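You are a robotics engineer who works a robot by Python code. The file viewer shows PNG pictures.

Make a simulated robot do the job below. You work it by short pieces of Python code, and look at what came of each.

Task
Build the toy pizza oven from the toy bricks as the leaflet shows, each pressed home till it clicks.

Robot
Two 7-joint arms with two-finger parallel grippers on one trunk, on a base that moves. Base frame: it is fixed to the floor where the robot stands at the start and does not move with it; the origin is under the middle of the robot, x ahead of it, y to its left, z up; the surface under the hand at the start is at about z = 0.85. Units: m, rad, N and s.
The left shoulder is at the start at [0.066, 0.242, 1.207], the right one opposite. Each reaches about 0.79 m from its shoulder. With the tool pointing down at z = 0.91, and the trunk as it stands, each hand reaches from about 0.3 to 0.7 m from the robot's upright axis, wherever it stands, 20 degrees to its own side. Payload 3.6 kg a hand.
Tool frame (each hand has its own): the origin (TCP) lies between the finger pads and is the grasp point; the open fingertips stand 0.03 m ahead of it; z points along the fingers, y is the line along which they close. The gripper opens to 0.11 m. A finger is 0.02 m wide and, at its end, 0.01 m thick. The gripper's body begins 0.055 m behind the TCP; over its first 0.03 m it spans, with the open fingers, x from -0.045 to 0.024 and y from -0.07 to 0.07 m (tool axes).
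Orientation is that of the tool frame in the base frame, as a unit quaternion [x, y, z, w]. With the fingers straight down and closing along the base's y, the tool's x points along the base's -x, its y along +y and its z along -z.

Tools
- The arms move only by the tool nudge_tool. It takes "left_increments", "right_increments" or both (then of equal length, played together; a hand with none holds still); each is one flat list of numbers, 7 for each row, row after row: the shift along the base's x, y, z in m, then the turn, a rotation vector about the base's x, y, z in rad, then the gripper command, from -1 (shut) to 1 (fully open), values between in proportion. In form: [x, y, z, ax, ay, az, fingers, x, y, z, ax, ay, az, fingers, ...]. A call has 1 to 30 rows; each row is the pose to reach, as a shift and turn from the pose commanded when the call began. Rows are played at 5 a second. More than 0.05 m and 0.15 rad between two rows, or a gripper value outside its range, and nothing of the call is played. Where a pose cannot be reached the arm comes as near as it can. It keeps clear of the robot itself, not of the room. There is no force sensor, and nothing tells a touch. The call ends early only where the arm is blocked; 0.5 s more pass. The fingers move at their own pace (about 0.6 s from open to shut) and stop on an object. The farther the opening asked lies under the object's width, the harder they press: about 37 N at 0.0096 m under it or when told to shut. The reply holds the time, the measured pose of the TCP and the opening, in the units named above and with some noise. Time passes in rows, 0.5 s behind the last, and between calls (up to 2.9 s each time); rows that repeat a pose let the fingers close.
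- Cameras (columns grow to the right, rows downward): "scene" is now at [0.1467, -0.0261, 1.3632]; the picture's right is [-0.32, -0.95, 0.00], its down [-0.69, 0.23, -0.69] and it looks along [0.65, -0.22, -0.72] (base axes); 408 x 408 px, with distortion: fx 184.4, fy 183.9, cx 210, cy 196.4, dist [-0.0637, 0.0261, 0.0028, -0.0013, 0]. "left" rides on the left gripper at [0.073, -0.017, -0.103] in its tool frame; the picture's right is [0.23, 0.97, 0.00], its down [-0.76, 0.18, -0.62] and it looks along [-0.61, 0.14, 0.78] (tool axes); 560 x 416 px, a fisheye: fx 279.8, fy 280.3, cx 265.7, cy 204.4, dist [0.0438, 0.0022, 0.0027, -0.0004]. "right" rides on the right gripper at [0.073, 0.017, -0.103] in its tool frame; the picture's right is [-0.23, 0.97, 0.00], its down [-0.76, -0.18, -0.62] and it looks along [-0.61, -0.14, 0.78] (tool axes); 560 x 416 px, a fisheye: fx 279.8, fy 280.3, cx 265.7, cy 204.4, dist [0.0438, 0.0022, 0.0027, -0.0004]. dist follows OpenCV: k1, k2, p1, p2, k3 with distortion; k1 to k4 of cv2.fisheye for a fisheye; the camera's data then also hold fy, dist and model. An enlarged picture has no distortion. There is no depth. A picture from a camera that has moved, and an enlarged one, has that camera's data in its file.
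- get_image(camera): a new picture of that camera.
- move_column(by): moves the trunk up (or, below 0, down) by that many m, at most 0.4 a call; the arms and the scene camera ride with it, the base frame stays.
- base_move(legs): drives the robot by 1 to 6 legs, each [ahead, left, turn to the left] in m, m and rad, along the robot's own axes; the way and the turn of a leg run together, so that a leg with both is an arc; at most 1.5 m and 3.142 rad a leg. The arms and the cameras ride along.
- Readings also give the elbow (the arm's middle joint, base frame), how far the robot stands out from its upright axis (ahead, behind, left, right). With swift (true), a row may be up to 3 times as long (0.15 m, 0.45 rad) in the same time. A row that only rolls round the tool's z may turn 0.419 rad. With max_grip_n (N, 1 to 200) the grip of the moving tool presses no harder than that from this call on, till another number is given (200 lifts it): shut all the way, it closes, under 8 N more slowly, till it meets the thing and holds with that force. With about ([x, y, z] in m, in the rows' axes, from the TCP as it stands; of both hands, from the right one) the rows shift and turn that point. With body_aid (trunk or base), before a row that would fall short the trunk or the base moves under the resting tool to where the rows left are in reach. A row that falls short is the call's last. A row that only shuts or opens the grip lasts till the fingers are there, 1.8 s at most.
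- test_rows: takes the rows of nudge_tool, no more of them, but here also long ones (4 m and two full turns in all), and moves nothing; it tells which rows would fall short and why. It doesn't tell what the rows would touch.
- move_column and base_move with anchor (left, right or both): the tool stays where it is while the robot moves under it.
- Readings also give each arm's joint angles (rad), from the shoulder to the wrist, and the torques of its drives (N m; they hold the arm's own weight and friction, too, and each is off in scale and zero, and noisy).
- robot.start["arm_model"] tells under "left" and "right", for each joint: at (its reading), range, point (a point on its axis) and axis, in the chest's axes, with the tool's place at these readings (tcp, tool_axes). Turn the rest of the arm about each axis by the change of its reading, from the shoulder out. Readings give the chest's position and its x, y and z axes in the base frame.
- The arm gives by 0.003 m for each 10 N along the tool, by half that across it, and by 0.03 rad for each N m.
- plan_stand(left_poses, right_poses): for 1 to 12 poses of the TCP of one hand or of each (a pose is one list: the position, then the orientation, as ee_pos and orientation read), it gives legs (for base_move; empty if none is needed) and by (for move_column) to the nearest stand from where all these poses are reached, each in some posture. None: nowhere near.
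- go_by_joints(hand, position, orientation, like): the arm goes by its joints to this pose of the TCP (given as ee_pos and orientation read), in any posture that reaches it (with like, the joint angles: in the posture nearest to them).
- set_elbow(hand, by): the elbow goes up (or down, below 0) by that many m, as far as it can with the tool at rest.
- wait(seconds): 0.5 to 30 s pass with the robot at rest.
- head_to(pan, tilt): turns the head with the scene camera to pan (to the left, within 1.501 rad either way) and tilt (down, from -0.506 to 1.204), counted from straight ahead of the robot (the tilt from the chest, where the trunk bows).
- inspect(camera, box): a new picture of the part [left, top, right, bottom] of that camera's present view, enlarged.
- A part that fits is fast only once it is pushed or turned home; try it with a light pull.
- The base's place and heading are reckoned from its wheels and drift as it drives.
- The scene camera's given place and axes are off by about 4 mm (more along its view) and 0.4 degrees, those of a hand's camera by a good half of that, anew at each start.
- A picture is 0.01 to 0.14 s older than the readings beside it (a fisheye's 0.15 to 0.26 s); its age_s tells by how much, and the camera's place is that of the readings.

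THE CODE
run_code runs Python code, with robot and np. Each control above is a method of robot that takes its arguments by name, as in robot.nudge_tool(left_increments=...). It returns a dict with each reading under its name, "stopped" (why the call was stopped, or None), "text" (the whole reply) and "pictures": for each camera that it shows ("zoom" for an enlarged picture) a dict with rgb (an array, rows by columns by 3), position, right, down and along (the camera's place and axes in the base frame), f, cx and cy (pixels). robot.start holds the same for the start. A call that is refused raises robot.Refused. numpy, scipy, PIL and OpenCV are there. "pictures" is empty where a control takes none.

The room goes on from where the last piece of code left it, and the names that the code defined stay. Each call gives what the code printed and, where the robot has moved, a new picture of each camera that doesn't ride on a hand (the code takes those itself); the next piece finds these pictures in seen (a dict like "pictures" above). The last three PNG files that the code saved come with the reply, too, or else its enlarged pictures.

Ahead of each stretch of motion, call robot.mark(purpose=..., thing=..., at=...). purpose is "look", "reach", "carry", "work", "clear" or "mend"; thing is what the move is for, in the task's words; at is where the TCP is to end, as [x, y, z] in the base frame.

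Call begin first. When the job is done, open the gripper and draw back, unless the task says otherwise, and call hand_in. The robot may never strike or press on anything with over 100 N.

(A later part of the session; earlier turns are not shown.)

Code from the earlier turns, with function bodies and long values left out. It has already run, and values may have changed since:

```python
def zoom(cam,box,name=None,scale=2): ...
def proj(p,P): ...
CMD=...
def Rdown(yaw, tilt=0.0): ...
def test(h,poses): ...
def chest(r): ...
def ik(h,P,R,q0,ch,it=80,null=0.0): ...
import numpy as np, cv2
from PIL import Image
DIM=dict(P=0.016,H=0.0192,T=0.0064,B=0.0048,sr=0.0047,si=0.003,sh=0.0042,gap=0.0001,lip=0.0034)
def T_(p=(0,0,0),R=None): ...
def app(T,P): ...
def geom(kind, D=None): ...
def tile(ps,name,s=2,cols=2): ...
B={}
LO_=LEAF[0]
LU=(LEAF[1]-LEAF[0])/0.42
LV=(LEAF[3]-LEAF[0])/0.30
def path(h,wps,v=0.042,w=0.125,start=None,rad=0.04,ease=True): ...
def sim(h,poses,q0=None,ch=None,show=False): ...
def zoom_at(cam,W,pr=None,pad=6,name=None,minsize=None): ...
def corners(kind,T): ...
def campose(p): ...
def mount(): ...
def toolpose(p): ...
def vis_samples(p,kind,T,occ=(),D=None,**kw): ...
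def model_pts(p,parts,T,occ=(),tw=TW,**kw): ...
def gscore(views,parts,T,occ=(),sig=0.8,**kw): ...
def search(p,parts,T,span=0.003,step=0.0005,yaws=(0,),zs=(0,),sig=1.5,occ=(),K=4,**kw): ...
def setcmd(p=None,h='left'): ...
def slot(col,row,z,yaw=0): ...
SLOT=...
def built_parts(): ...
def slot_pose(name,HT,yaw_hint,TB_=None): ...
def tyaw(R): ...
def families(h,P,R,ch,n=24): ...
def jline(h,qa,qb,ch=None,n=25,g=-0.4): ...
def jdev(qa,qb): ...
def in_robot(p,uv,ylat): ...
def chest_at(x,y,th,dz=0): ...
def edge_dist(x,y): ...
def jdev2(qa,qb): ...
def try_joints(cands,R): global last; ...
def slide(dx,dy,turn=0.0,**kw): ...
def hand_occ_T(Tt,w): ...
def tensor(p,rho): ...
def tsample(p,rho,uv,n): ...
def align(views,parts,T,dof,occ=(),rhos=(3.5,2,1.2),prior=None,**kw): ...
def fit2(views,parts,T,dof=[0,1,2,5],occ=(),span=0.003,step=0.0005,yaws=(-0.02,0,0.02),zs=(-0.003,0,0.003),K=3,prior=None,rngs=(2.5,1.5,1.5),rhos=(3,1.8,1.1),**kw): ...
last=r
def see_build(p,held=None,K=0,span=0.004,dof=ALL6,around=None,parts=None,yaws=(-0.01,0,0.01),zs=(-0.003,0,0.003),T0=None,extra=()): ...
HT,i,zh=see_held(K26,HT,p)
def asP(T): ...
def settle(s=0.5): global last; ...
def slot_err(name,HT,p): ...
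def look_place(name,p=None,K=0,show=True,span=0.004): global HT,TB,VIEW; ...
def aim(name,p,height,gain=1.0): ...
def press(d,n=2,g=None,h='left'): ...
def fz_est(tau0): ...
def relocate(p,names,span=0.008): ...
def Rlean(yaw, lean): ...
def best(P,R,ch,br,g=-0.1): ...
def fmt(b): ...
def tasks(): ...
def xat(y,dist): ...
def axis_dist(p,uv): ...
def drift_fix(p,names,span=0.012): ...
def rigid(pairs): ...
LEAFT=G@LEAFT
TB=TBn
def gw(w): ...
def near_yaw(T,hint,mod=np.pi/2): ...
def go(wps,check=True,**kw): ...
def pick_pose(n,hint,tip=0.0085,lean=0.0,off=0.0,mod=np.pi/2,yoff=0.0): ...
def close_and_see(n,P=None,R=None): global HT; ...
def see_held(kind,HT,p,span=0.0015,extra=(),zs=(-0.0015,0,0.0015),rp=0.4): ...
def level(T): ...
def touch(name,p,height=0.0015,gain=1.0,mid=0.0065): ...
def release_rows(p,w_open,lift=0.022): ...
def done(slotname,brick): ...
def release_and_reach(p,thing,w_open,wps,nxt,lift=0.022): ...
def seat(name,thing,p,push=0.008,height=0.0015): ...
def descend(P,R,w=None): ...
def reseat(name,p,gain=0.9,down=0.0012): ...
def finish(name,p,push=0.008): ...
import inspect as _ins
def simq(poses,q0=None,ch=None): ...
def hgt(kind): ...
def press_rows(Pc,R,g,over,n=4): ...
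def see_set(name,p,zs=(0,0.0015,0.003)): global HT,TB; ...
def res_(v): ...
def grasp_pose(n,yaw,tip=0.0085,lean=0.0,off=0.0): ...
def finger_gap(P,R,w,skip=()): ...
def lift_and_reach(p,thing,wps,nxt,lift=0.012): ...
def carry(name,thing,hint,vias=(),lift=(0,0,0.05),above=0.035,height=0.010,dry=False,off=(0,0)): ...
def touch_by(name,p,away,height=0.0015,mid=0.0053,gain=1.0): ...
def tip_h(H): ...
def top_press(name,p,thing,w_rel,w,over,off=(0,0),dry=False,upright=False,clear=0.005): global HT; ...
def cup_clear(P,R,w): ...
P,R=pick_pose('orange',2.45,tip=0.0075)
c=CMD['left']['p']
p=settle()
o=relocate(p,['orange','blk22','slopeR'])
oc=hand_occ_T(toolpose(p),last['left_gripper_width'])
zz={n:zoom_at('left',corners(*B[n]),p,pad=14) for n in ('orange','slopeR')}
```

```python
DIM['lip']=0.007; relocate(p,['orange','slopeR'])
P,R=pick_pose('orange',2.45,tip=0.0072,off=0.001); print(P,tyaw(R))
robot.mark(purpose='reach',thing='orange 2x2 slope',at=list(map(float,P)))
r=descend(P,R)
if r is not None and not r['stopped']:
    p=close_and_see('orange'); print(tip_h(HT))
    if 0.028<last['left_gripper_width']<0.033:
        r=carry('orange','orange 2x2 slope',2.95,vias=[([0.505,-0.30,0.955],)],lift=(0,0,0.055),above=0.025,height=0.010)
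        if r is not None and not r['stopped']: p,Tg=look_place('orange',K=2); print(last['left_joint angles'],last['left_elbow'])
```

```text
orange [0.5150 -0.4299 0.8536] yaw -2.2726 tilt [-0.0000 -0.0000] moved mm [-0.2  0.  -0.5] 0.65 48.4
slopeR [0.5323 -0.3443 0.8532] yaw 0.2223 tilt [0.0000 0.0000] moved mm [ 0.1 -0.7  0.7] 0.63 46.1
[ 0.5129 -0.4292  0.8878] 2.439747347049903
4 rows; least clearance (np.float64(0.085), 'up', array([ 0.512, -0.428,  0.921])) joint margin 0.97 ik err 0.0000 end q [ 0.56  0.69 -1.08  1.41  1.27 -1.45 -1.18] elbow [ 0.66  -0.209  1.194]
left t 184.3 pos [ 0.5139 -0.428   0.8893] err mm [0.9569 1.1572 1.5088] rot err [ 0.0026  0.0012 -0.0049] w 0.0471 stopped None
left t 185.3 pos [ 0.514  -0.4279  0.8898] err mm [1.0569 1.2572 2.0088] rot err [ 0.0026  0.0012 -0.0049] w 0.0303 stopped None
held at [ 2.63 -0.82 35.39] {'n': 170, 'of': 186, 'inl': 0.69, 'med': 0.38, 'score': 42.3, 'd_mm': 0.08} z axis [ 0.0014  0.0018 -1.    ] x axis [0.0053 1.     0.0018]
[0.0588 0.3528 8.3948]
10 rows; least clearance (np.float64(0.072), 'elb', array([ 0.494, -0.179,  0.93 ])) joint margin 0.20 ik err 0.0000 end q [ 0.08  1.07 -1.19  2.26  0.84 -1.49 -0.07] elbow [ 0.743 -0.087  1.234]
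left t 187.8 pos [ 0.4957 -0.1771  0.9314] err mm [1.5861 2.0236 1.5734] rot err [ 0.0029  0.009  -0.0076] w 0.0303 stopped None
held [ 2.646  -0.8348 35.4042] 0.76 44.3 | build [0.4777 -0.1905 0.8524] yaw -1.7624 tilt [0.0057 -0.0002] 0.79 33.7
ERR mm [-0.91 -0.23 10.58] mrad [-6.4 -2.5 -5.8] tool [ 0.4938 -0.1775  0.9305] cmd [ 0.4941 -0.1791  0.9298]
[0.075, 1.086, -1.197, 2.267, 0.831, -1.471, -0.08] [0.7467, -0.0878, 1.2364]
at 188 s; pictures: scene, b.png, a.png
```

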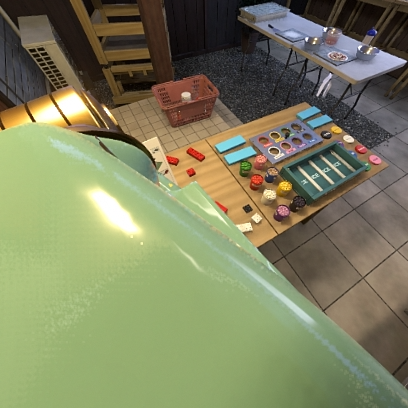

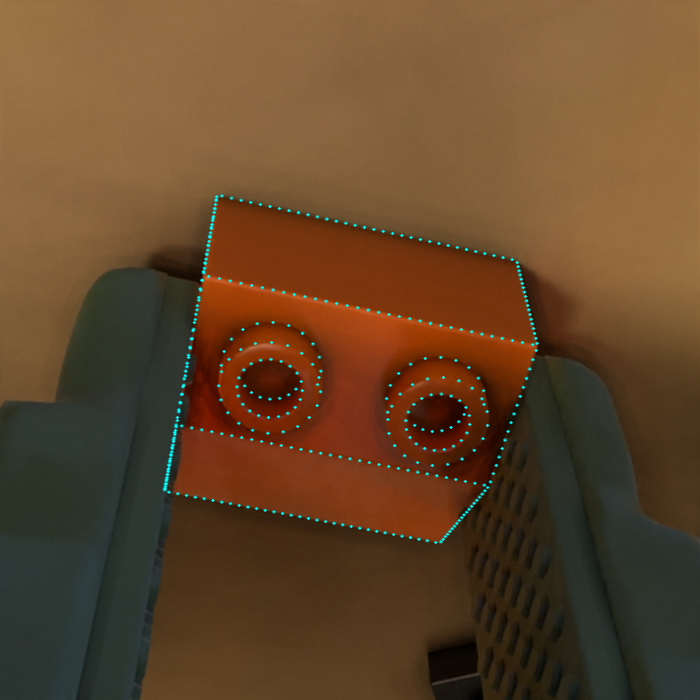

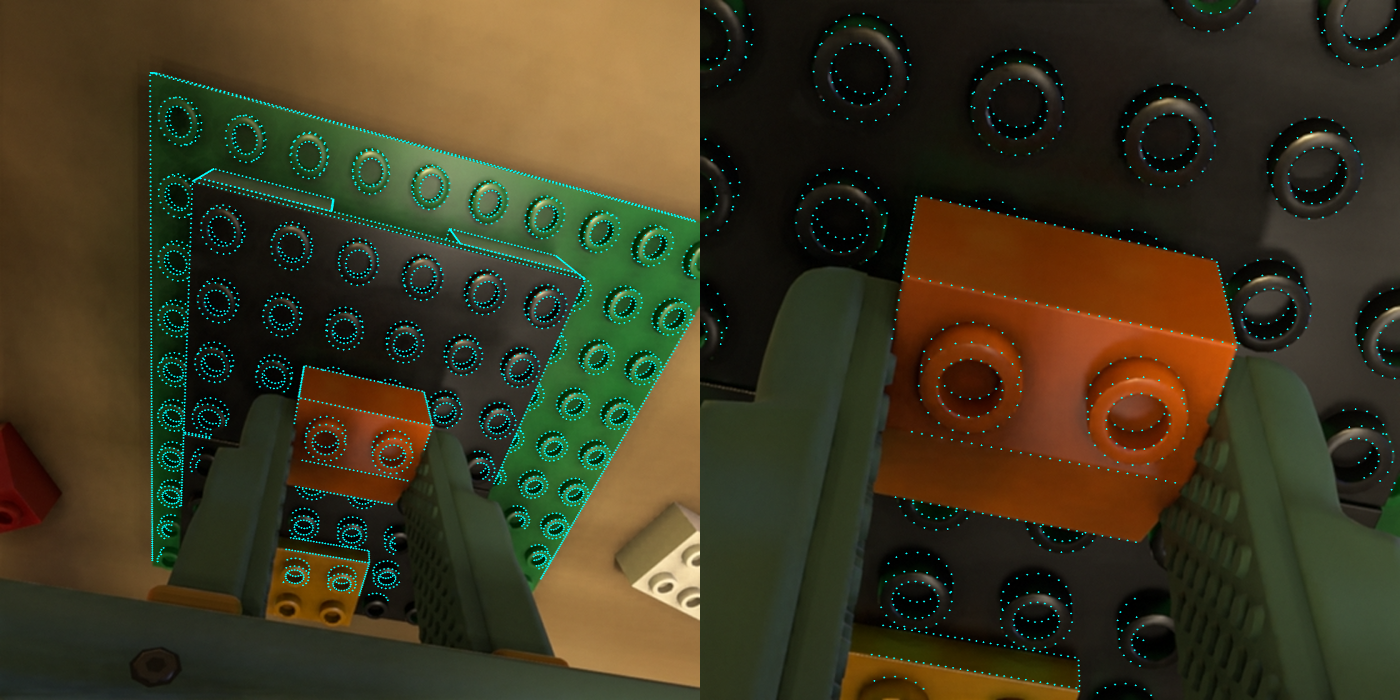

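```python
p,ok=seat('orange','orange 2x2 slope',p); print(ok)
```

```text
left t 189.2 pos [ 0.4955 -0.1797  0.926 ] err mm [1.5689 0.3591 5.2761] rot err [ 0.0006  0.0058 -0.0053] w 0.0303 stopped None
held [ 2.6108 -0.821  35.4612] 0.77 43.8 | build [0.4771 -0.1913 0.8522] yaw -1.7632 tilt [0.0034 -0.0004] 0.79 33.6
ERR mm [0.09 1.32 4.81] mrad [ 1.2 -0.   1.6] tool [ 0.4942 -0.1794  0.9245] cmd [ 0.4939 -0.1801  0.9207]
NOT CENTRED: no press
False
at 190 s; pictures: scene, a.png
```

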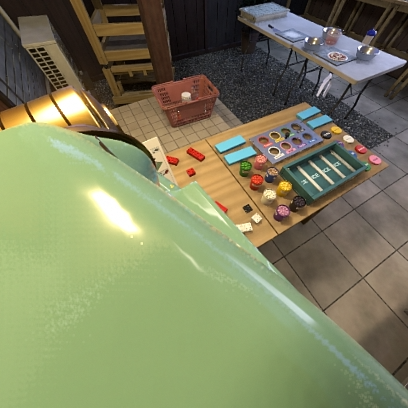

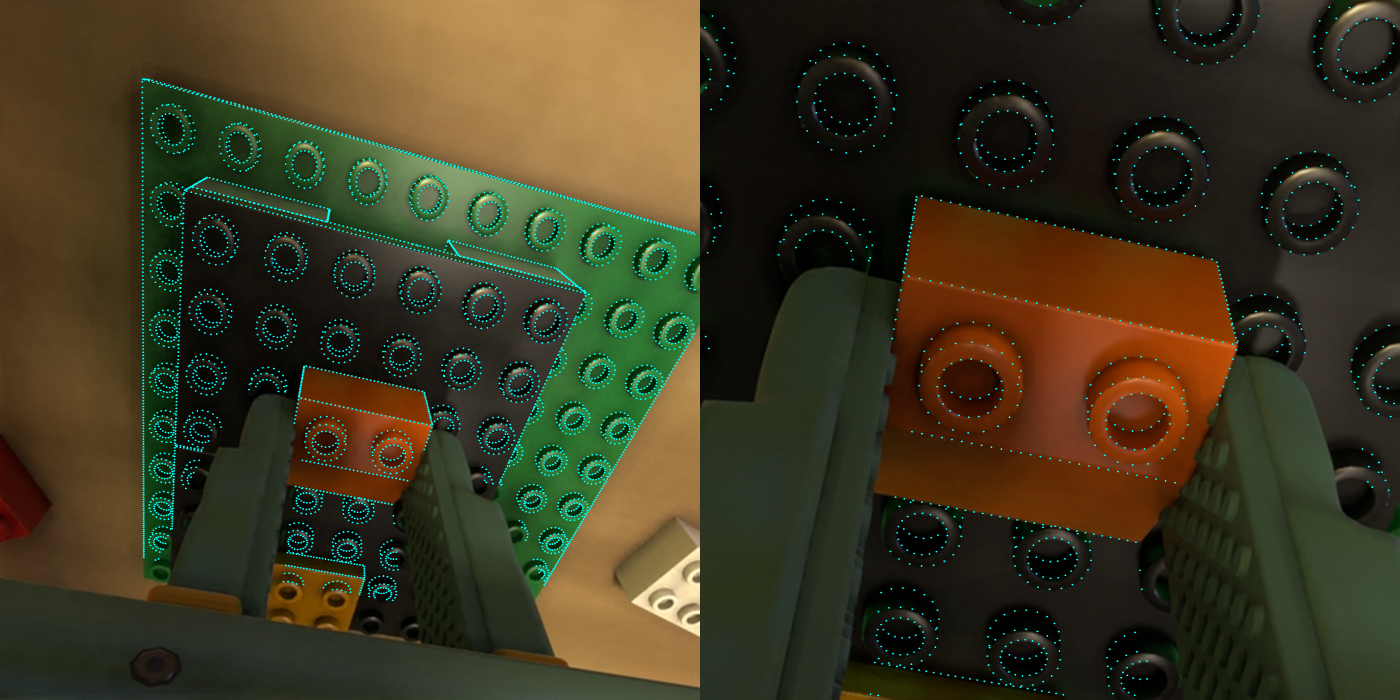

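```python
robot.mark(purpose='work',thing='orange 2x2 slope',at=list(map(float,Tg[:3,3])))
reseat('orange',p,gain=1.05); p,Tg=look_place('orange'); p,ok=finish('orange',p); print(ok)
```

```text
left t 191.1 pos [ 0.4941 -0.1783  0.9236] err mm [1.5161 1.3999 2.8761] rot err [ 0.0019 -0.0023 -0.0053] w 0.0303 stopped None
held [ 2.5852 -0.8107 35.4933] 0.77 44.1 | build [0.4771 -0.1913 0.8519] yaw -1.7622 tilt [0.0036 -0.0017] 0.78 33.7
ERR mm [-0.1   0.06  2.49] mrad [4.8 1.3 1.5] tool [ 0.4928 -0.179   0.9219] cmd [ 0.4926 -0.1797  0.9207]
left t 192.5 pos [ 0.4945 -0.179   0.9212] err mm [1.9161 0.6999 8.4761] rot err [ 0.0002  0.0019 -0.0033] w 0.0303 stopped None
held [ 2.5407 -0.8139 35.5083] 0.77 43.5 | build [0.4775 -0.1913 0.8539] yaw -1.7617 tilt [0.0050 -0.0011] 0.79 33.8
ERR mm [-0.08  0.02  0.55] mrad [-0.6  0.2  1.1] tool [ 0.4935 -0.179   0.922 ] cmd [ 0.4926 -0.1797  0.9127]
drop 1.94 mm
True
at 193 s; pictures: scene, a.png
```

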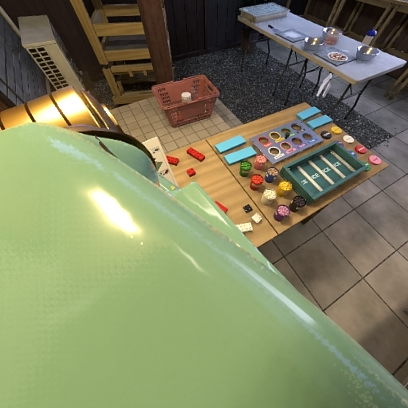

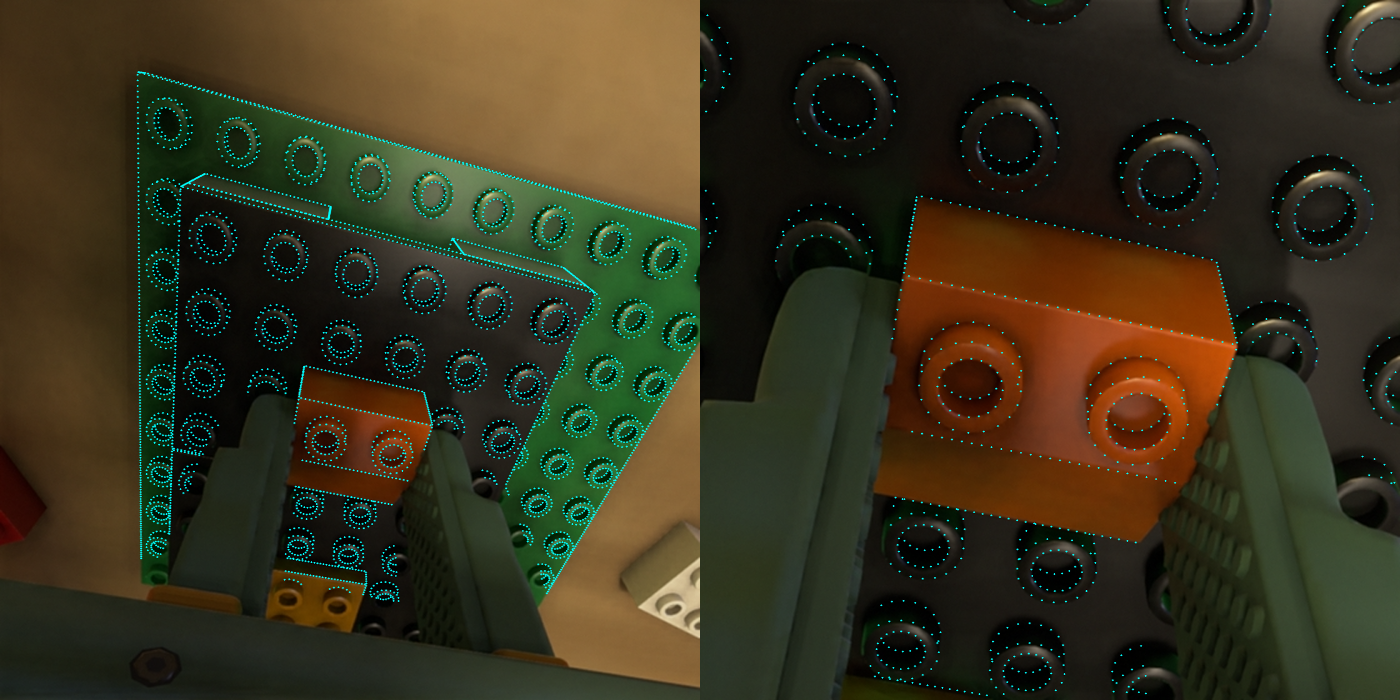

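```python
done('orange','orange')
k,T=B['red26']; B['red26']=(k,T_((0.003,0.003,0))@T)
def show_best(tag,P,R,ch,w,skip=()):
    b=best(P,R,ch,-1,gw(w))
    print(tag,P.round(3),None if b is None else (round(float(b[0]),2),b[1].round(2),(round(float(b[2][0]),3),b[2][1]),round(float(b[3]),2)),finger_gap(P,R,w,skip)[:1])
ch=chest(last)
for n,yws,w in (('red24',(2.14,5.28),0.078),('redA',(3.22,),0.078),('red26',(1.78,4.92),0.11)):
  for yw in yws:
    for ln in (-0.3,-0.15,0,0.15,0.3):
        P,R=pick_pose(n,yw,tip=0.008,lean=ln); show_best('%s %.2f %.2f'%(n,yw,ln),P,R,ch,w,[n])
for s,yws in (('rL',(1.38,4.52)),('rR',(1.38,4.52)),('red26',(2.95,))):
  for yw in yws:
    for ln in (-0.15,0,0.15):
        B['tmp']=(SLOT[s][0],TB@T_((0,0,0.03))@SLOT[s][1]); P,R=pick_pose('tmp',yw,tip=0.008,lean=ln); del B['tmp']; show_best('place %s %.2f %.2f'%(s,yw,ln),P,R,ch,0.064)
```

```text
red24 2.14 -0.30 [ 0.866 -0.32   0.884] (0.23, array([ 1.03,  1.24, -2.26,  1.15,  1.69, -0.14, -2.43]), (0.009, 'fore'), 0.31) [(49.3, 'red22')]
red24 2.14 -0.15 [ 0.869 -0.323  0.886] (0.59, array([ 0.91,  1.22, -2.02,  1.02,  2.18, -0.46, -2.84]), (0.023, 'fore'), 0.16) [(51.1, 'red22')]
red24 2.14 0.00 [ 0.871 -0.326  0.886] (0.7, array([ 0.57,  1.14, -1.36,  0.81,  2.08, -0.9 , -2.81]), (0.028, 'fore'), 0.19) [(52.5, 'red22')]
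red24 2.14 0.15 [ 0.873 -0.33   0.886] (0.3, array([ 0.63,  0.92, -1.17,  0.37,  2.11, -1.27, -2.93]), (0.014, 'fore'), 0.08) [(52.6, 'red22')]
red24 2.14 0.30 [ 0.875 -0.333  0.886] None [(51.6, 'red26')]
red24 5.28 -0.30 [ 0.879 -0.337  0.884] None [(51.6, 'red26')]
red24 5.28 -0.15 [ 0.877 -0.334  0.886] None [(52.6, 'red22')]
red24 5.28 0.00 [ 0.875 -0.33   0.886] (0.88, array([ 0.96,  1.08, -2.14,  0.75,  2.61, -0.75,  0.1 ]), (0.035, 'fore'), 0.25) [(52.5, 'red22')]
red24 5.28 0.15 [ 0.873 -0.327  0.886] (0.67, array([ 1.08,  1.16, -2.33,  0.98,  2.5 , -0.4 ,  0.09]), (0.027, 'fore'), 0.24) [(51.1, 'red22')]
red24 5.28 0.30 [ 0.871 -0.324  0.886] (0.32, array([ 1.08,  1.22, -2.34,  1.13,  1.93, -0.13,  0.5 ]), (0.013, 'fore'), 0.23) [(49.3, 'red22')]
redA 3.22 -0.30 [0.916 0.045 0.885] (0.03, array([ 0.04,  1.4 , -1.98,  1.26, -0.96, -0.42,  1.41]), (0.001, 'fore'), 0.59) [(9.4, 'g5')]
redA 3.22 -0.15 [0.92  0.045 0.886] (0.64, array([-0.41,  1.4 , -1.43,  1.13, -1.88, -0.36,  2.19]), (0.026, 'fore'), 0.74) [(9.4, 'g5')]
redA 3.22 0.00 [0.924 0.046 0.887] (0.41, array([-1.03,  0.87,  0.35,  0.94,  2.02, -0.85, -2.48]), (0.016, 'fore'), 0.12) [(9.4, 'g5')]
redA 3.22 0.15 [0.928 0.046 0.887] (0.91, array([-0.84,  1.02, -0.09,  0.62,  2.62, -1.03, -2.75]), (0.037, 'fore'), 0.24) [(9.4, 'g5')]
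redA 3.22 0.30 [0.932 0.046 0.887] None [(9.4, 'g5')]
red26 1.78 -0.30 [ 0.826 -0.431  0.885] (-0.3, array([ 0.42,  0.99, -0.86,  0.87,  1.57, -0.76, -3.  ]), (-0.012, 'fore'), 0.0) [(58.9, 'red22')]
red26 1.78 -0.15 [ 0.827 -0.434  0.886] None [(62.7, 'red22')]
red26 1.78 0.00 [ 0.827 -0.438  0.887] None [(65.7, 'red22')]
red26 1.78 0.15 [ 0.828 -0.442  0.887] None [(65.8, 'red22')]
red26 1.78 0.30 [ 0.829 -0.446  0.887] None [(66.1, 'red22')]
red26 4.92 -0.30 [ 0.832 -0.452  0.885] None [(66.1, 'red22')]
red26 4.92 -0.15 [ 0.831 -0.448  0.886] None [(65.8, 'red22')]
red26 4.92 0.00 [ 0.83  -0.444  0.887] None [(65.7, 'red22')]
red26 4.92 0.15 [ 0.829 -0.44   0.887] (1.0, array([ 0.99,  0.89, -2.05,  0.59,  2.52, -0.71, -0.15]), (0.048, 'fore'), 0.34) [(62.7, 'red22')]
red26 4.92 0.30 [ 0.828 -0.436  0.887] (0.88, array([ 1.06,  0.98, -2.22,  0.83,  2.56, -0.37, -0.27]), (0.035, 'fore'), 0.3) [(58.9, 'red22')]
place rL 1.38 -0.15 [ 0.487 -0.137  0.95 ] (0.45, array([ 0.03,  1.16, -1.39,  2.4 ,  0.45, -1.44, -1.41]), (0.082, 'elb'), 0.11) [(17.5, 'orange')]
place rL 1.38 0.00 [ 0.486 -0.141  0.951] (0.52, array([ 0.14,  1.13, -1.37,  2.38,  0.75, -1.53, -1.47]), (0.08, 'elb'), 0.13) [(16.0, 'orange')]
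place rL 1.38 0.15 [ 0.486 -0.145  0.951] (0.7, array([ 0.23,  1.09, -1.36,  2.34,  1.04, -1.63, -1.51]), (0.077, 'up'), 0.18) [(14.7, 'orange')]
place rL 4.52 -0.15 [ 0.486 -0.151  0.95 ] (0.75, array([ 0.21,  1.08, -1.32,  2.32,  1.06, -1.64,  1.61]), (0.076, 'up'), 0.19) [(14.7, 'orange')]
place rL 4.52 0.00 [ 0.487 -0.148  0.951] (0.54, array([ 0.16,  1.13, -1.38,  2.38,  0.77, -1.53,  1.66]), (0.08, 'elb'), 0.14) [(16.0, 'orange')]
place rL 4.52 0.15 [ 0.488 -0.144  0.951] (0.45, array([ 0.1 ,  1.16, -1.44,  2.4 ,  0.47, -1.44,  1.74]), (0.083, 'elb'), 0.11) [(17.5, 'orange')]
place rR 1.38 -0.15 [ 0.475 -0.2    0.95 ] (0.72, array([ 0.2 ,  1.08, -1.33,  2.33,  0.69, -1.49, -1.5 ]), (0.076, 'up'), 0.18) [(14.6, 'orange')]
place rR 1.38 0.00 [ 0.474 -0.204  0.951] (0.89, array([ 0.29,  1.04, -1.32,  2.29,  0.97, -1.59, -1.54]), (0.073, 'up'), 0.22) [(15.9, 'orange')]
place rR 1.38 0.15 [ 0.474 -0.208  0.951] (1.0, array([ 1.17,  0.89, -2.25,  2.22,  1.15, -1.25, -1.35]), (0.127, 'elb'), 0.29) [(17.3, 'orange')]
place rR 4.52 -0.15 [ 0.474 -0.214  0.95 ] (1.0, array([ 1.18,  0.89, -2.25,  2.2 ,  1.17, -1.24,  1.77]), (0.127, 'hand'), 0.31) [(17.3, 'orange')]
place rR 4.52 0.00 [ 0.475 -0.21   0.951] (0.93, array([ 0.33,  1.04, -1.34,  2.28,  0.99, -1.58,  1.6 ]), (0.075, 'up'), 0.23) [(15.9, 'orange')]
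place rR 4.52 0.15 [ 0.475 -0.206  0.951] (0.74, array([ 0.27,  1.09, -1.38,  2.33,  0.71, -1.48,  1.65]), (0.078, 'elb'), 0.19) [(14.6, 'orange')]
place red26 2.95 -0.15 [ 0.521 -0.184  0.95 ] (0.76, array([ 0.25,  1.12, -1.36,  2.32,  0.88, -1.68,  0.11]), (0.08, 'elb'), 0.19) [(21.6, 'orange')]
place red26 2.95 0.00 [ 0.525 -0.185  0.951] (0.8, array([ 0.26,  1.23, -1.35,  2.31,  0.87, -1.37, -0.07]), (0.085, 'elb'), 0.2) [(22.5, 'orange')]
place red26 2.95 0.15 [ 0.529 -0.186  0.951] (0.96, array([ 0.36,  1.32, -1.46,  2.27,  0.91, -1.06, -0.27]), (0.078, 'hand'), 0.24) [(23.6, 'orange')]
at 193 s; pictures: none, as the robot has not moved
```

```python
rel=release_rows(p,0.046,0.026); st=dict(p=rel[-1][0],R=rel[-1][1],g=rel[-1][2])
for ln in (-0.08,0,0.05):
    P,R=pick_pose('red24',2.14,tip=0.008,lean=ln)
    wps=[([0.55,-0.33,0.96],Rdown(2.75),gw(0.06),0.06),([0.77,-0.39,0.955],Rdown(2.35),gw(0.078),0.06),(P+[0,-0.02,0.04],R,None,0.01),(P,None,None)]
    ps=path('left',wps,start=st); print(ln,len(ps),simq(rel+ps),test('left',rel+ps))
P,R=pick_pose('red24',2.14,tip=0.008,lean=0)
ps=path('left',wps[:2]+[(P+[0,-0.02,0.04],R,None,0.01),(P,None,None)],start=st); sim('left',rel+ps,show=True)
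```

```text
-0.08 14 ((0.019, 'fore', array([ 0.869, -0.324,  0.886])), 0.19, 0.0001, array([ 0.28,  1.15, -0.9 ,  0.93,  1.78, -0.89, -2.7 ]), array([ 0.756, -0.122,  1.267])) every row is in reach
0 14 ((0.02, 'fore', array([ 0.871, -0.326,  0.886])), 0.19, 0.0001, array([ 0.35,  1.09, -0.89,  0.81,  1.84, -1.04, -2.75]), array([ 0.747, -0.137,  1.257])) every row is in reach
0.05 14 ((0.018, 'fore', array([ 0.871, -0.327,  0.886])), 0.19, 0.0001, array([ 0.4 ,  1.05, -0.88,  0.71,  1.87, -1.14, -2.78]), array([ 0.739, -0.149,  1.25 ])) every row is in reach
[ 0.493 -0.18   0.922] [ 0.08  1.06 -1.2   2.23  0.83 -1.49 -0.07] 0.0 elbow [ 0.74 -0.09  1.23] 0.07 up
[ 0.493 -0.18   0.922] [ 0.08  1.06 -1.2   2.23  0.83 -1.49 -0.07] 0.0 elbow [ 0.74 -0.09  1.23] 0.07 up
[ 0.493 -0.18   0.922] [ 0.08  1.06 -1.2   2.23  0.83 -1.49 -0.07] 0.0 elbow [ 0.74 -0.09  1.23] 0.07 up
[ 0.493 -0.18   0.931] [ 0.08  1.07 -1.19  2.26  0.85 -1.51 -0.05] 0.0 elbow [ 0.74 -0.09  1.23] 0.072 elb
[ 0.493 -0.18   0.948] [ 0.09  1.1  -1.18  2.32  0.88 -1.56 -0.03] 0.0 elbow [ 0.75 -0.09  1.24] 0.077 elb
[ 0.501 -0.203  0.95 ] [ 0.15  1.11 -1.16  2.29  0.96 -1.53 -0.11] 0.0 elbow [ 0.75 -0.1   1.25] 0.078 elb
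[ 0.516 -0.241  0.953] [ 0.23  1.12 -1.13  2.22  1.07 -1.5  -0.27] 0.0 elbow [ 0.75 -0.11  1.25] 0.078 elb
[ 0.531 -0.279  0.956] [ 0.31  1.12 -1.1   2.13  1.18 -1.49 -0.43] 0.0 elbow [ 0.75 -0.13  1.26] 0.077 elb
[ 0.552 -0.313  0.958] [ 0.38  1.12 -1.07  2.03  1.27 -1.46 -0.61] 0.0 elbow [ 0.75 -0.14  1.26] 0.074 elb
[ 0.585 -0.337  0.959] [ 0.41  1.15 -1.05  1.93  1.35 -1.4  -0.83] 0.0 elbow [ 0.75 -0.14  1.27] 0.07 hand
[ 0.624 -0.35   0.958] [ 0.42  1.19 -1.03  1.83  1.4  -1.33 -1.06] 0.0 elbow [ 0.76 -0.13  1.28] 0.056 hand
[ 0.663 -0.361  0.957] [ 0.43  1.22 -1.01  1.72  1.47 -1.28 -1.29] 0.0 elbow [ 0.77 -0.13  1.29] 0.044 hand
[ 0.703 -0.372  0.957] [ 0.44  1.23 -0.99  1.6   1.54 -1.24 -1.52] 0.0 elbow [ 0.77 -0.13  1.3 ] 0.031 hand
[ 0.743 -0.38   0.955] [ 0.45  1.23 -0.97  1.45  1.62 -1.22 -1.77] 0.0 elbow [ 0.77 -0.14  1.3 ] 0.041 hand
[ 0.783 -0.379  0.949] [ 0.45  1.22 -0.95  1.3   1.69 -1.2  -2.02] 0.0001 elbow [ 0.77 -0.14  1.3 ] 0.042 fore
[ 0.821 -0.368  0.94 ] [ 0.42  1.21 -0.93  1.16  1.75 -1.16 -2.27] 0.0001 elbow [ 0.76 -0.13  1.29] 0.039 fore
[ 0.858 -0.352  0.93 ] [ 0.4   1.19 -0.91  1.    1.82 -1.13 -2.53] 0.0 elbow [ 0.76 -0.13  1.28] 0.043 fore
[ 0.871 -0.334  0.901] [ 0.36  1.12 -0.89  0.86  1.84 -1.07 -2.7 ] 0.0 elbow [ 0.75 -0.14  1.27] 0.029 fore
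[ 0.871 -0.326  0.886] [ 0.35  1.09 -0.89  0.81  1.84 -1.04 -2.75] 0.0 elbow [ 0.75 -0.14  1.26] 0.02 fore
19 rows; least clearance (np.float64(0.02), 'fore', array([ 0.871, -0.326,  0.886])) joint margin 0.19 ik err 0.0001 end q [ 0.35  1.09 -0.89  0.81  1.84 -1.04 -2.75] elbow [ 0.747 -0.137  1.257]
at 193 s; pictures: scene
```

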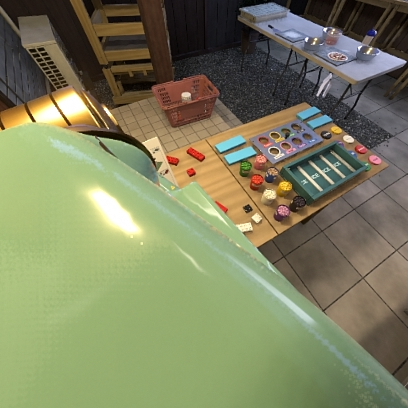

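```python
wps=[([0.55,-0.335,0.96],Rdown(2.75),gw(0.06),0.06),([0.76,-0.40,0.955],Rdown(2.38),gw(0.078),0.06),(P+[0,-0.015,0.042],R,None)]
r=release_and_reach(p,'orange 2x2 slope',0.046,wps,'red 2x4 brick',lift=0.026)
p=settle(); setcmd(p); o=relocate(p,['red24','red26']); tile([p['rgb'][:, 72:488]]+o,'a.png',600)
print(last['left_joint angles'],last['left_elbow'])
P,R=pick_pose('red24',2.14,tip=0.0075,lean=0); print(simq(path('left',[(P+[0,0,0.022],R,None,0.008),(P,None,None)],v=0.025)))
```

```text
18 rows; least clearance (np.float64(0.039), 'fore', array([ 0.82 , -0.368,  0.94 ])) joint margin 0.19 ik err 0.0001 end q [ 0.37  1.19 -0.89  0.96  1.85 -1.12 -2.62] elbow [ 0.762 -0.131  1.285]
left t 197.5 pos [ 0.8714 -0.3417  0.9293] err mm [ 0.7503 -0.4743  1.0054] rot err [-0.0043  0.0046 -0.0022] w 0.0775 stopped None
red24 [0.8719 -0.3299 0.8532] yaw 0.5681 tilt [0.0000 0.0000] moved mm [-1.  -1.6  1.9] 0.79 41.8
red26 [0.8299 -0.4451 0.8527] yaw -2.9302 tilt [-0.0000 -0.0000] moved mm [ 1.2 -4.1  0.7] 0.84 42.7
[0.346, 1.196, -0.855, 0.972, 1.845, -1.124, -2.625] [0.764, -0.1278, 1.2835]
((0.02, 'fore', array([ 0.87 , -0.328,  0.888])), 0.28, 0.0, array([ 0.33,  1.09, -0.86,  0.83,  1.82, -1.05, -2.72]), array([ 0.748, -0.136,  1.257]))
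at 198 s; pictures: scene, a.png
```

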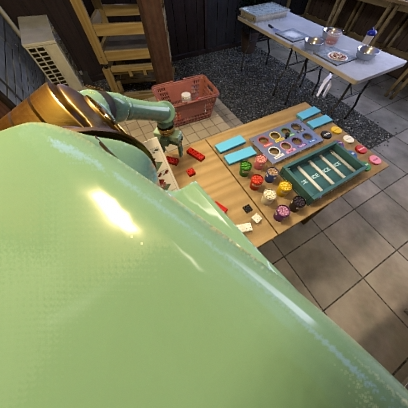

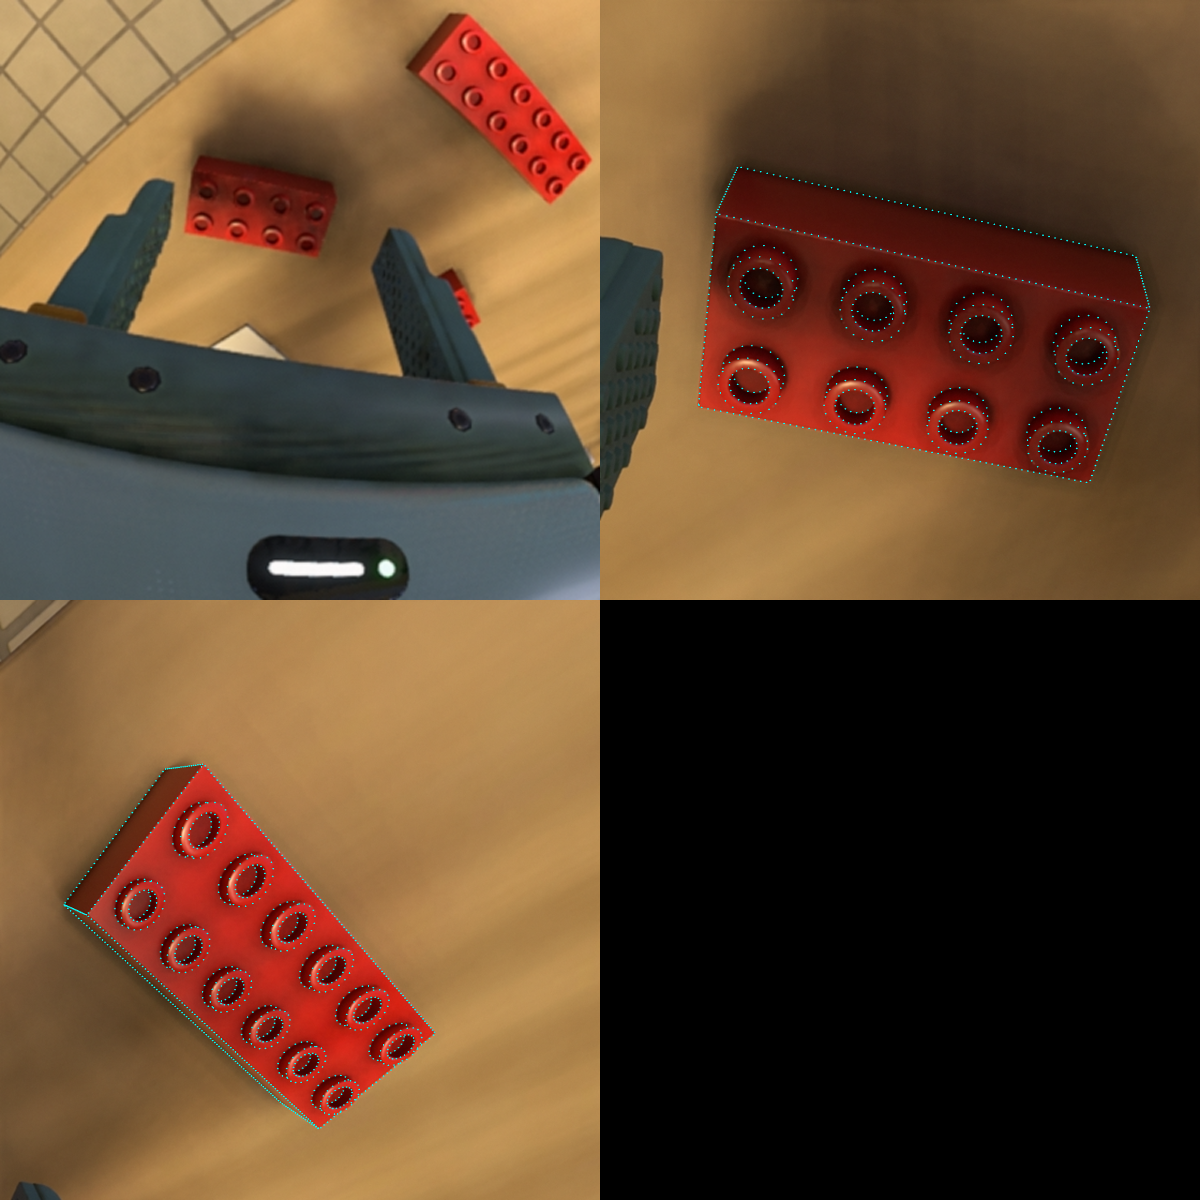

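```python
zs1=zoom('scene',[110,90,200,180]); im=cv2.resize(zs1['rgb'],None,fx=2.5,fy=2.5,interpolation=cv2.INTER_CUBIC)
E=np.array([LO_+LV*v for v in np.linspace(0,0.297,30)]+[LO_+LV*0.297+LU*u for u in np.linspace(0,0.42,40)]+[LO_+LU*0.42+LV*v for v in np.linspace(0,0.297,30)]); E=app(LEAFT,E)
for u in (proj(zs1,E)+0.5)*2.5-0.5: cv2.circle(im,(int(u[0]),int(u[1])),2,(255,0,0),-1)
q,e,pts=ik('left',CMD['left']['p'],CMD['left']['R'],last['left_joint angles'],chest(last))
for u in (proj(zs1,np.array([pts[3]+(pts[5]-pts[3])*s for s in np.linspace(0,1,12)]))+0.5)*2.5-0.5: cv2.circle(im,(int(u[0]),int(u[1])),3,(0,0,255),-1)
Image.fromarray(im).save('a.png')
```

```text
at 198 s; pictures: a.png
```

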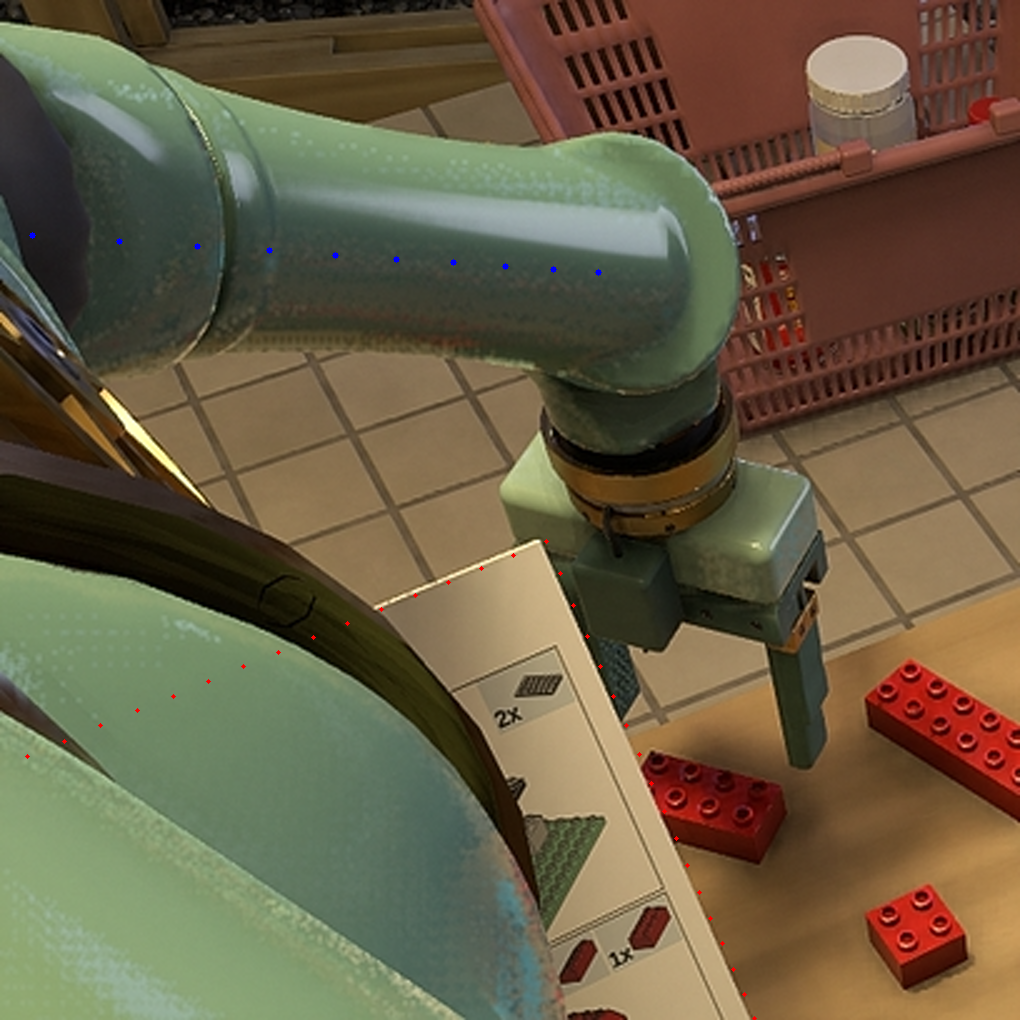

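```python
robot.mark(purpose='reach',thing='red 2x4 brick',at=list(map(float,P)))
r=descend(P,R)
if r is not None and not r['stopped']:
    p=close_and_see('red24'); print(tip_h(HT))
    VR=[([0.76,-0.405,0.955],),([0.54,-0.345,0.96],)]
    carry('rR','red 2x4 brick',1.38,vias=VR,lift=(0,-0.008,0.045),above=0.028,height=0.010,off=(0.005,0),dry=True)
```

```text
4 rows; least clearance (np.float64(0.02), 'fore', array([ 0.87 , -0.328,  0.888])) joint margin 0.28 ik err 0.0000 end q [ 0.33  1.09 -0.86  0.83  1.82 -1.05 -2.72] elbow [ 0.748 -0.136  1.257]
left t 199.1 pos [ 0.8703 -0.3249  0.8879] err mm [0.6736 2.8988 0.2069] rot err [ 0.0062 -0.0011  0.0011] w 0.0775 stopped None
left t 200.2 pos [ 0.8706 -0.325   0.8878] err mm [0.9736 2.7988 0.1069] rot err [ 0.0062 -0.0011  0.0011] w 0.0625 stopped None
held at [ 4.28 -0.61 34.4 ] {'n': 420, 'of': 496, 'inl': 0.61, 'med': 0.38, 'score': 33.8, 'd_mm': 0.18} z axis [-0.0041 -0.0031 -1.    ] x axis [-0.0001 -1.      0.0031]
[0.1164 1.2458 7.4084]
[ 0.87  -0.332  0.911] [ 0.32  1.16 -0.85  0.94  1.83 -1.08 -2.65] 0.0 elbow [ 0.76 -0.13  1.28] 0.036 fore
[ 0.849 -0.349  0.937] [ 0.34  1.23 -0.87  1.1   1.79 -1.13 -2.53] 0.0001 elbow [ 0.77 -0.13  1.29] 0.044 fore
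[ 0.816 -0.37   0.944] [ 0.39  1.21 -0.89  1.2   1.73 -1.18 -2.43] 0.0 elbow [ 0.77 -0.13  1.29] 0.04 fore
[ 0.781 -0.389  0.95 ] [ 0.44  1.19 -0.9   1.28  1.67 -1.24 -2.35] 0.0 elbow [ 0.76 -0.14  1.29] 0.044 fore
[ 0.742 -0.396  0.955] [ 0.46  1.17 -0.93  1.4   1.61 -1.28 -2.25] 0.0 elbow [ 0.76 -0.14  1.29] 0.05 fore
[ 0.703 -0.389  0.956] [ 0.45  1.18 -0.95  1.54  1.55 -1.3  -2.15] 0.0 elbow [ 0.76 -0.14  1.29] 0.057 fore
[ 0.664 -0.379  0.957] [ 0.45  1.17 -0.98  1.66  1.49 -1.33 -2.06] 0.0 elbow [ 0.76 -0.14  1.28] 0.06 hand
[ 0.626 -0.368  0.958] [ 0.44  1.15 -1.    1.77  1.43 -1.38 -1.96] 0.0 elbow [ 0.76 -0.14  1.28] 0.061 hand
[ 0.587 -0.358  0.959] [ 0.45  1.1  -1.03  1.86  1.38 -1.44 -1.87] 0.0 elbow [ 0.75 -0.15  1.27] 0.069 elb
[ 0.551 -0.34   0.96 ] [ 0.44  1.07 -1.07  1.95  1.33 -1.5  -1.79] 0.0 elbow [ 0.74 -0.15  1.25] 0.073 elb
[ 0.524 -0.311  0.96 ] [ 0.41  1.05 -1.11  2.06  1.26 -1.54 -1.71] 0.0 elbow [ 0.74 -0.15  1.25] 0.078 elb
[ 0.506 -0.275  0.959] [ 0.35  1.06 -1.15  2.16  1.18 -1.57 -1.66] 0.0 elbow [ 0.74 -0.14  1.24] 0.078 elb
[ 0.489 -0.239  0.959] [ 0.3   1.05 -1.2   2.25  1.09 -1.6  -1.6 ] 0.0 elbow [ 0.74 -0.13  1.24] 0.076 up
[ 0.474 -0.208  0.946] [ 0.23  1.02 -1.25  2.27  0.98 -1.61 -1.57] 0.0 elbow [ 0.73 -0.12  1.23] 0.068 up
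[ 0.474 -0.208  0.934] [ 0.22  1.   -1.25  2.23  0.95 -1.58 -1.6 ] 0.0 elbow [ 0.73 -0.11  1.22] 0.066 up
[ 0.474 -0.208  0.93 ] [ 0.22  0.99 -1.26  2.21  0.94 -1.57 -1.6 ] 0.0 elbow [ 0.73 -0.11  1.22] 0.065 up
16 rows; least clearance (np.float64(0.036), 'fore', array([ 0.87 , -0.332,  0.911])) joint margin 0.25 ik err 0.0001 end q [ 0.22  0.99 -1.26  2.21  0.94 -1.57 -1.6 ] elbow [ 0.728 -0.114  1.219]
NOT PLAYED: every row is in reach
at 200 s; pictures: scene, b.png
```

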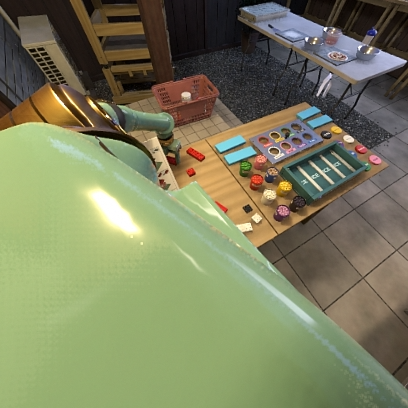

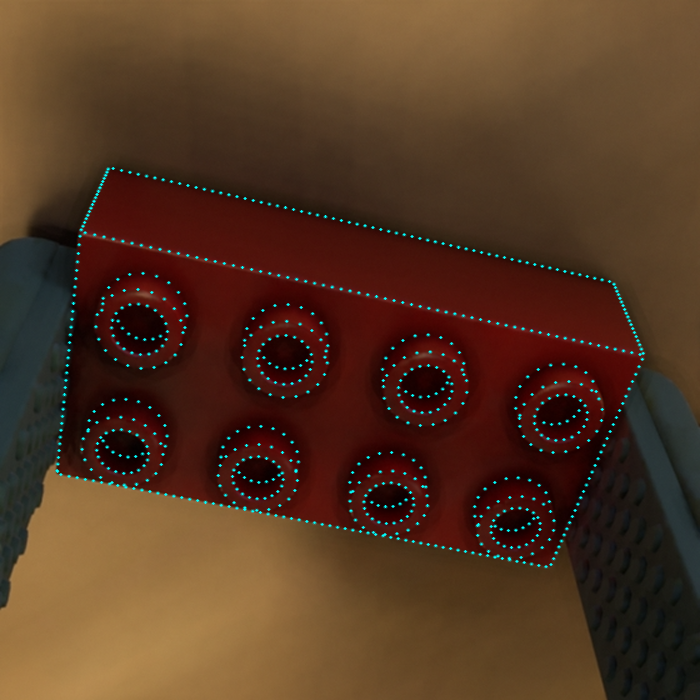

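```python
r=carry('rR','red 2x4 brick',1.38,vias=VR,lift=(0,-0.008,0.045),above=0.028,height=0.011,off=(0.006,0))
if r is not None and not r['stopped']: p,Tg=look_place('rR',K=2); print(last['left_joint angles'],last['left_elbow'])
```

```text
16 rows; least clearance (np.float64(0.036), 'fore', array([ 0.87 , -0.332,  0.911])) joint margin 0.24 ik err 0.0001 end q [ 0.22  0.99 -1.25  2.21  0.95 -1.57 -1.6 ] elbow [ 0.728 -0.115  1.219]
left t 203.9 pos [ 0.4734 -0.207   0.9316] err mm [-0.0494  1.6761  0.2957] rot err [ 0.0029 -0.0039  0.0012] w 0.0625 stopped None
held [ 4.4696 -0.7277 33.7468] 0.66 36.2 | build [0.4734 -0.1956 0.8529] yaw -1.7612 tilt [0.0003 -0.0043] 0.69 33.1
ERR mm [ 0.43  1.31 11.84] mrad [-1.1  6.6  1. ] tool [ 0.4713 -0.2077  0.9305] cmd [ 0.4734 -0.2087  0.9313]
[0.208, 0.99, -1.239, 2.217, 0.948, -1.585, -1.599] [0.726, -0.1144, 1.2153]
at 204 s; pictures: scene, a.png
```

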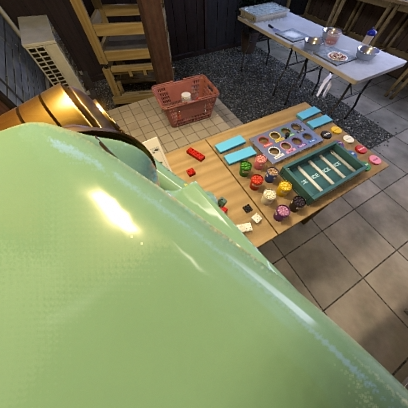

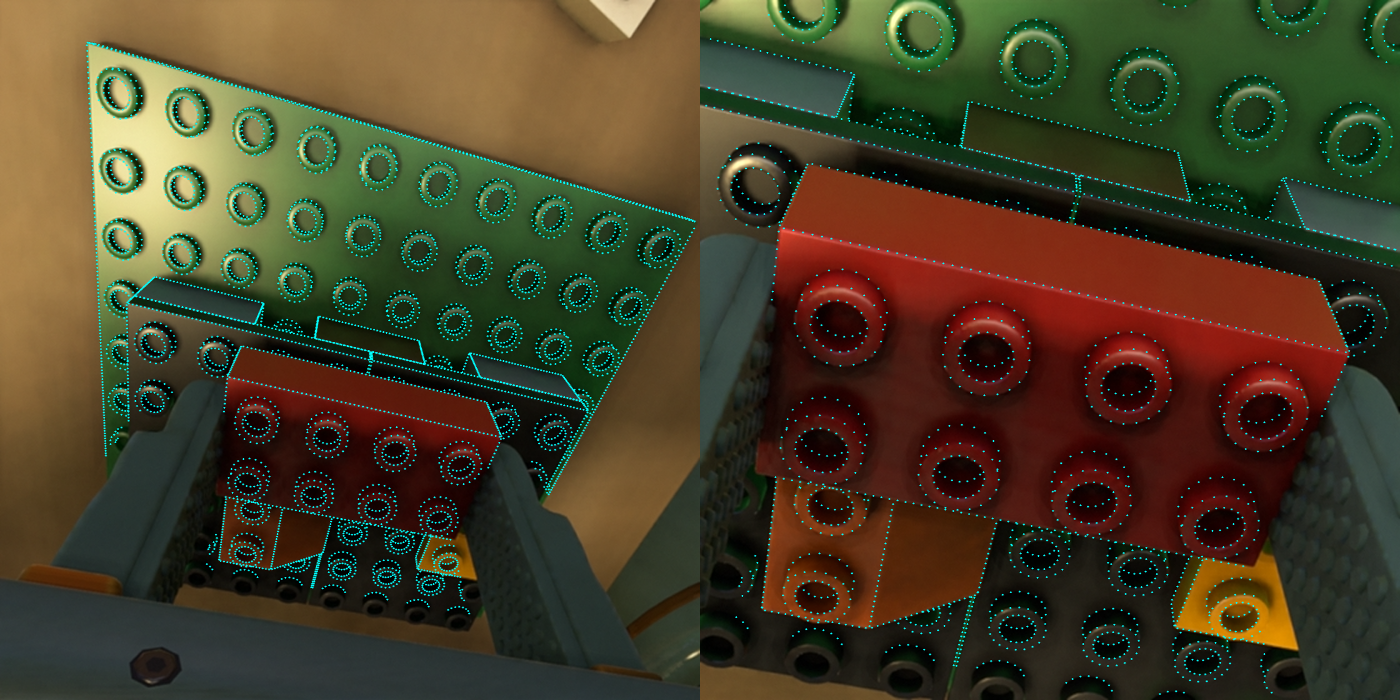

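```python
TBR=CMD['left']['R']
p,ok=seat('rR','red 2x4 brick',p,push=0.011); print(ok,tip_h(HT))
```

```text
left t 205.6 pos [ 0.4721 -0.2072  0.9229] err mm [-0.2111  0.5827  1.9683] rot err [-0.0014 -0.0002 -0.0006] w 0.0625 stopped None
held [ 4.4982 -0.7163 33.6249] 0.71 35.2 | build [0.4751 -0.1947 0.8535] yaw -1.7617 tilt [0.0031 -0.0040] 0.66 32.8
ERR mm [ 0.05 -0.03  3.55] mrad [-2.7 -4.3 -0.3] tool [ 0.4719 -0.2059  0.9226] cmd [ 0.4723 -0.2078  0.9209]
left t 207.0 pos [ 0.4722 -0.2063  0.9198] err mm [-0.1111  1.4827  9.8683] rot err [-0.0017 -0.003  -0.0006] w 0.0625 stopped None
held [ 4.4748 -0.7055 33.5903] 0.73 35.5 | build [0.4759 -0.1964 0.8527] yaw -1.7631 tilt [0.0019 -0.0060] 0.66 34.7
ERR mm [ 0.1  -0.06  0.26] mrad [-1.9 -3.9 -1.2] tool [ 0.4726 -0.2075  0.9184] cmd [ 0.4723 -0.2078  0.9099]
drop 3.29 mm
True [0.0153 1.4985 6.5851]
at 208 s; pictures: scene, a.png
```

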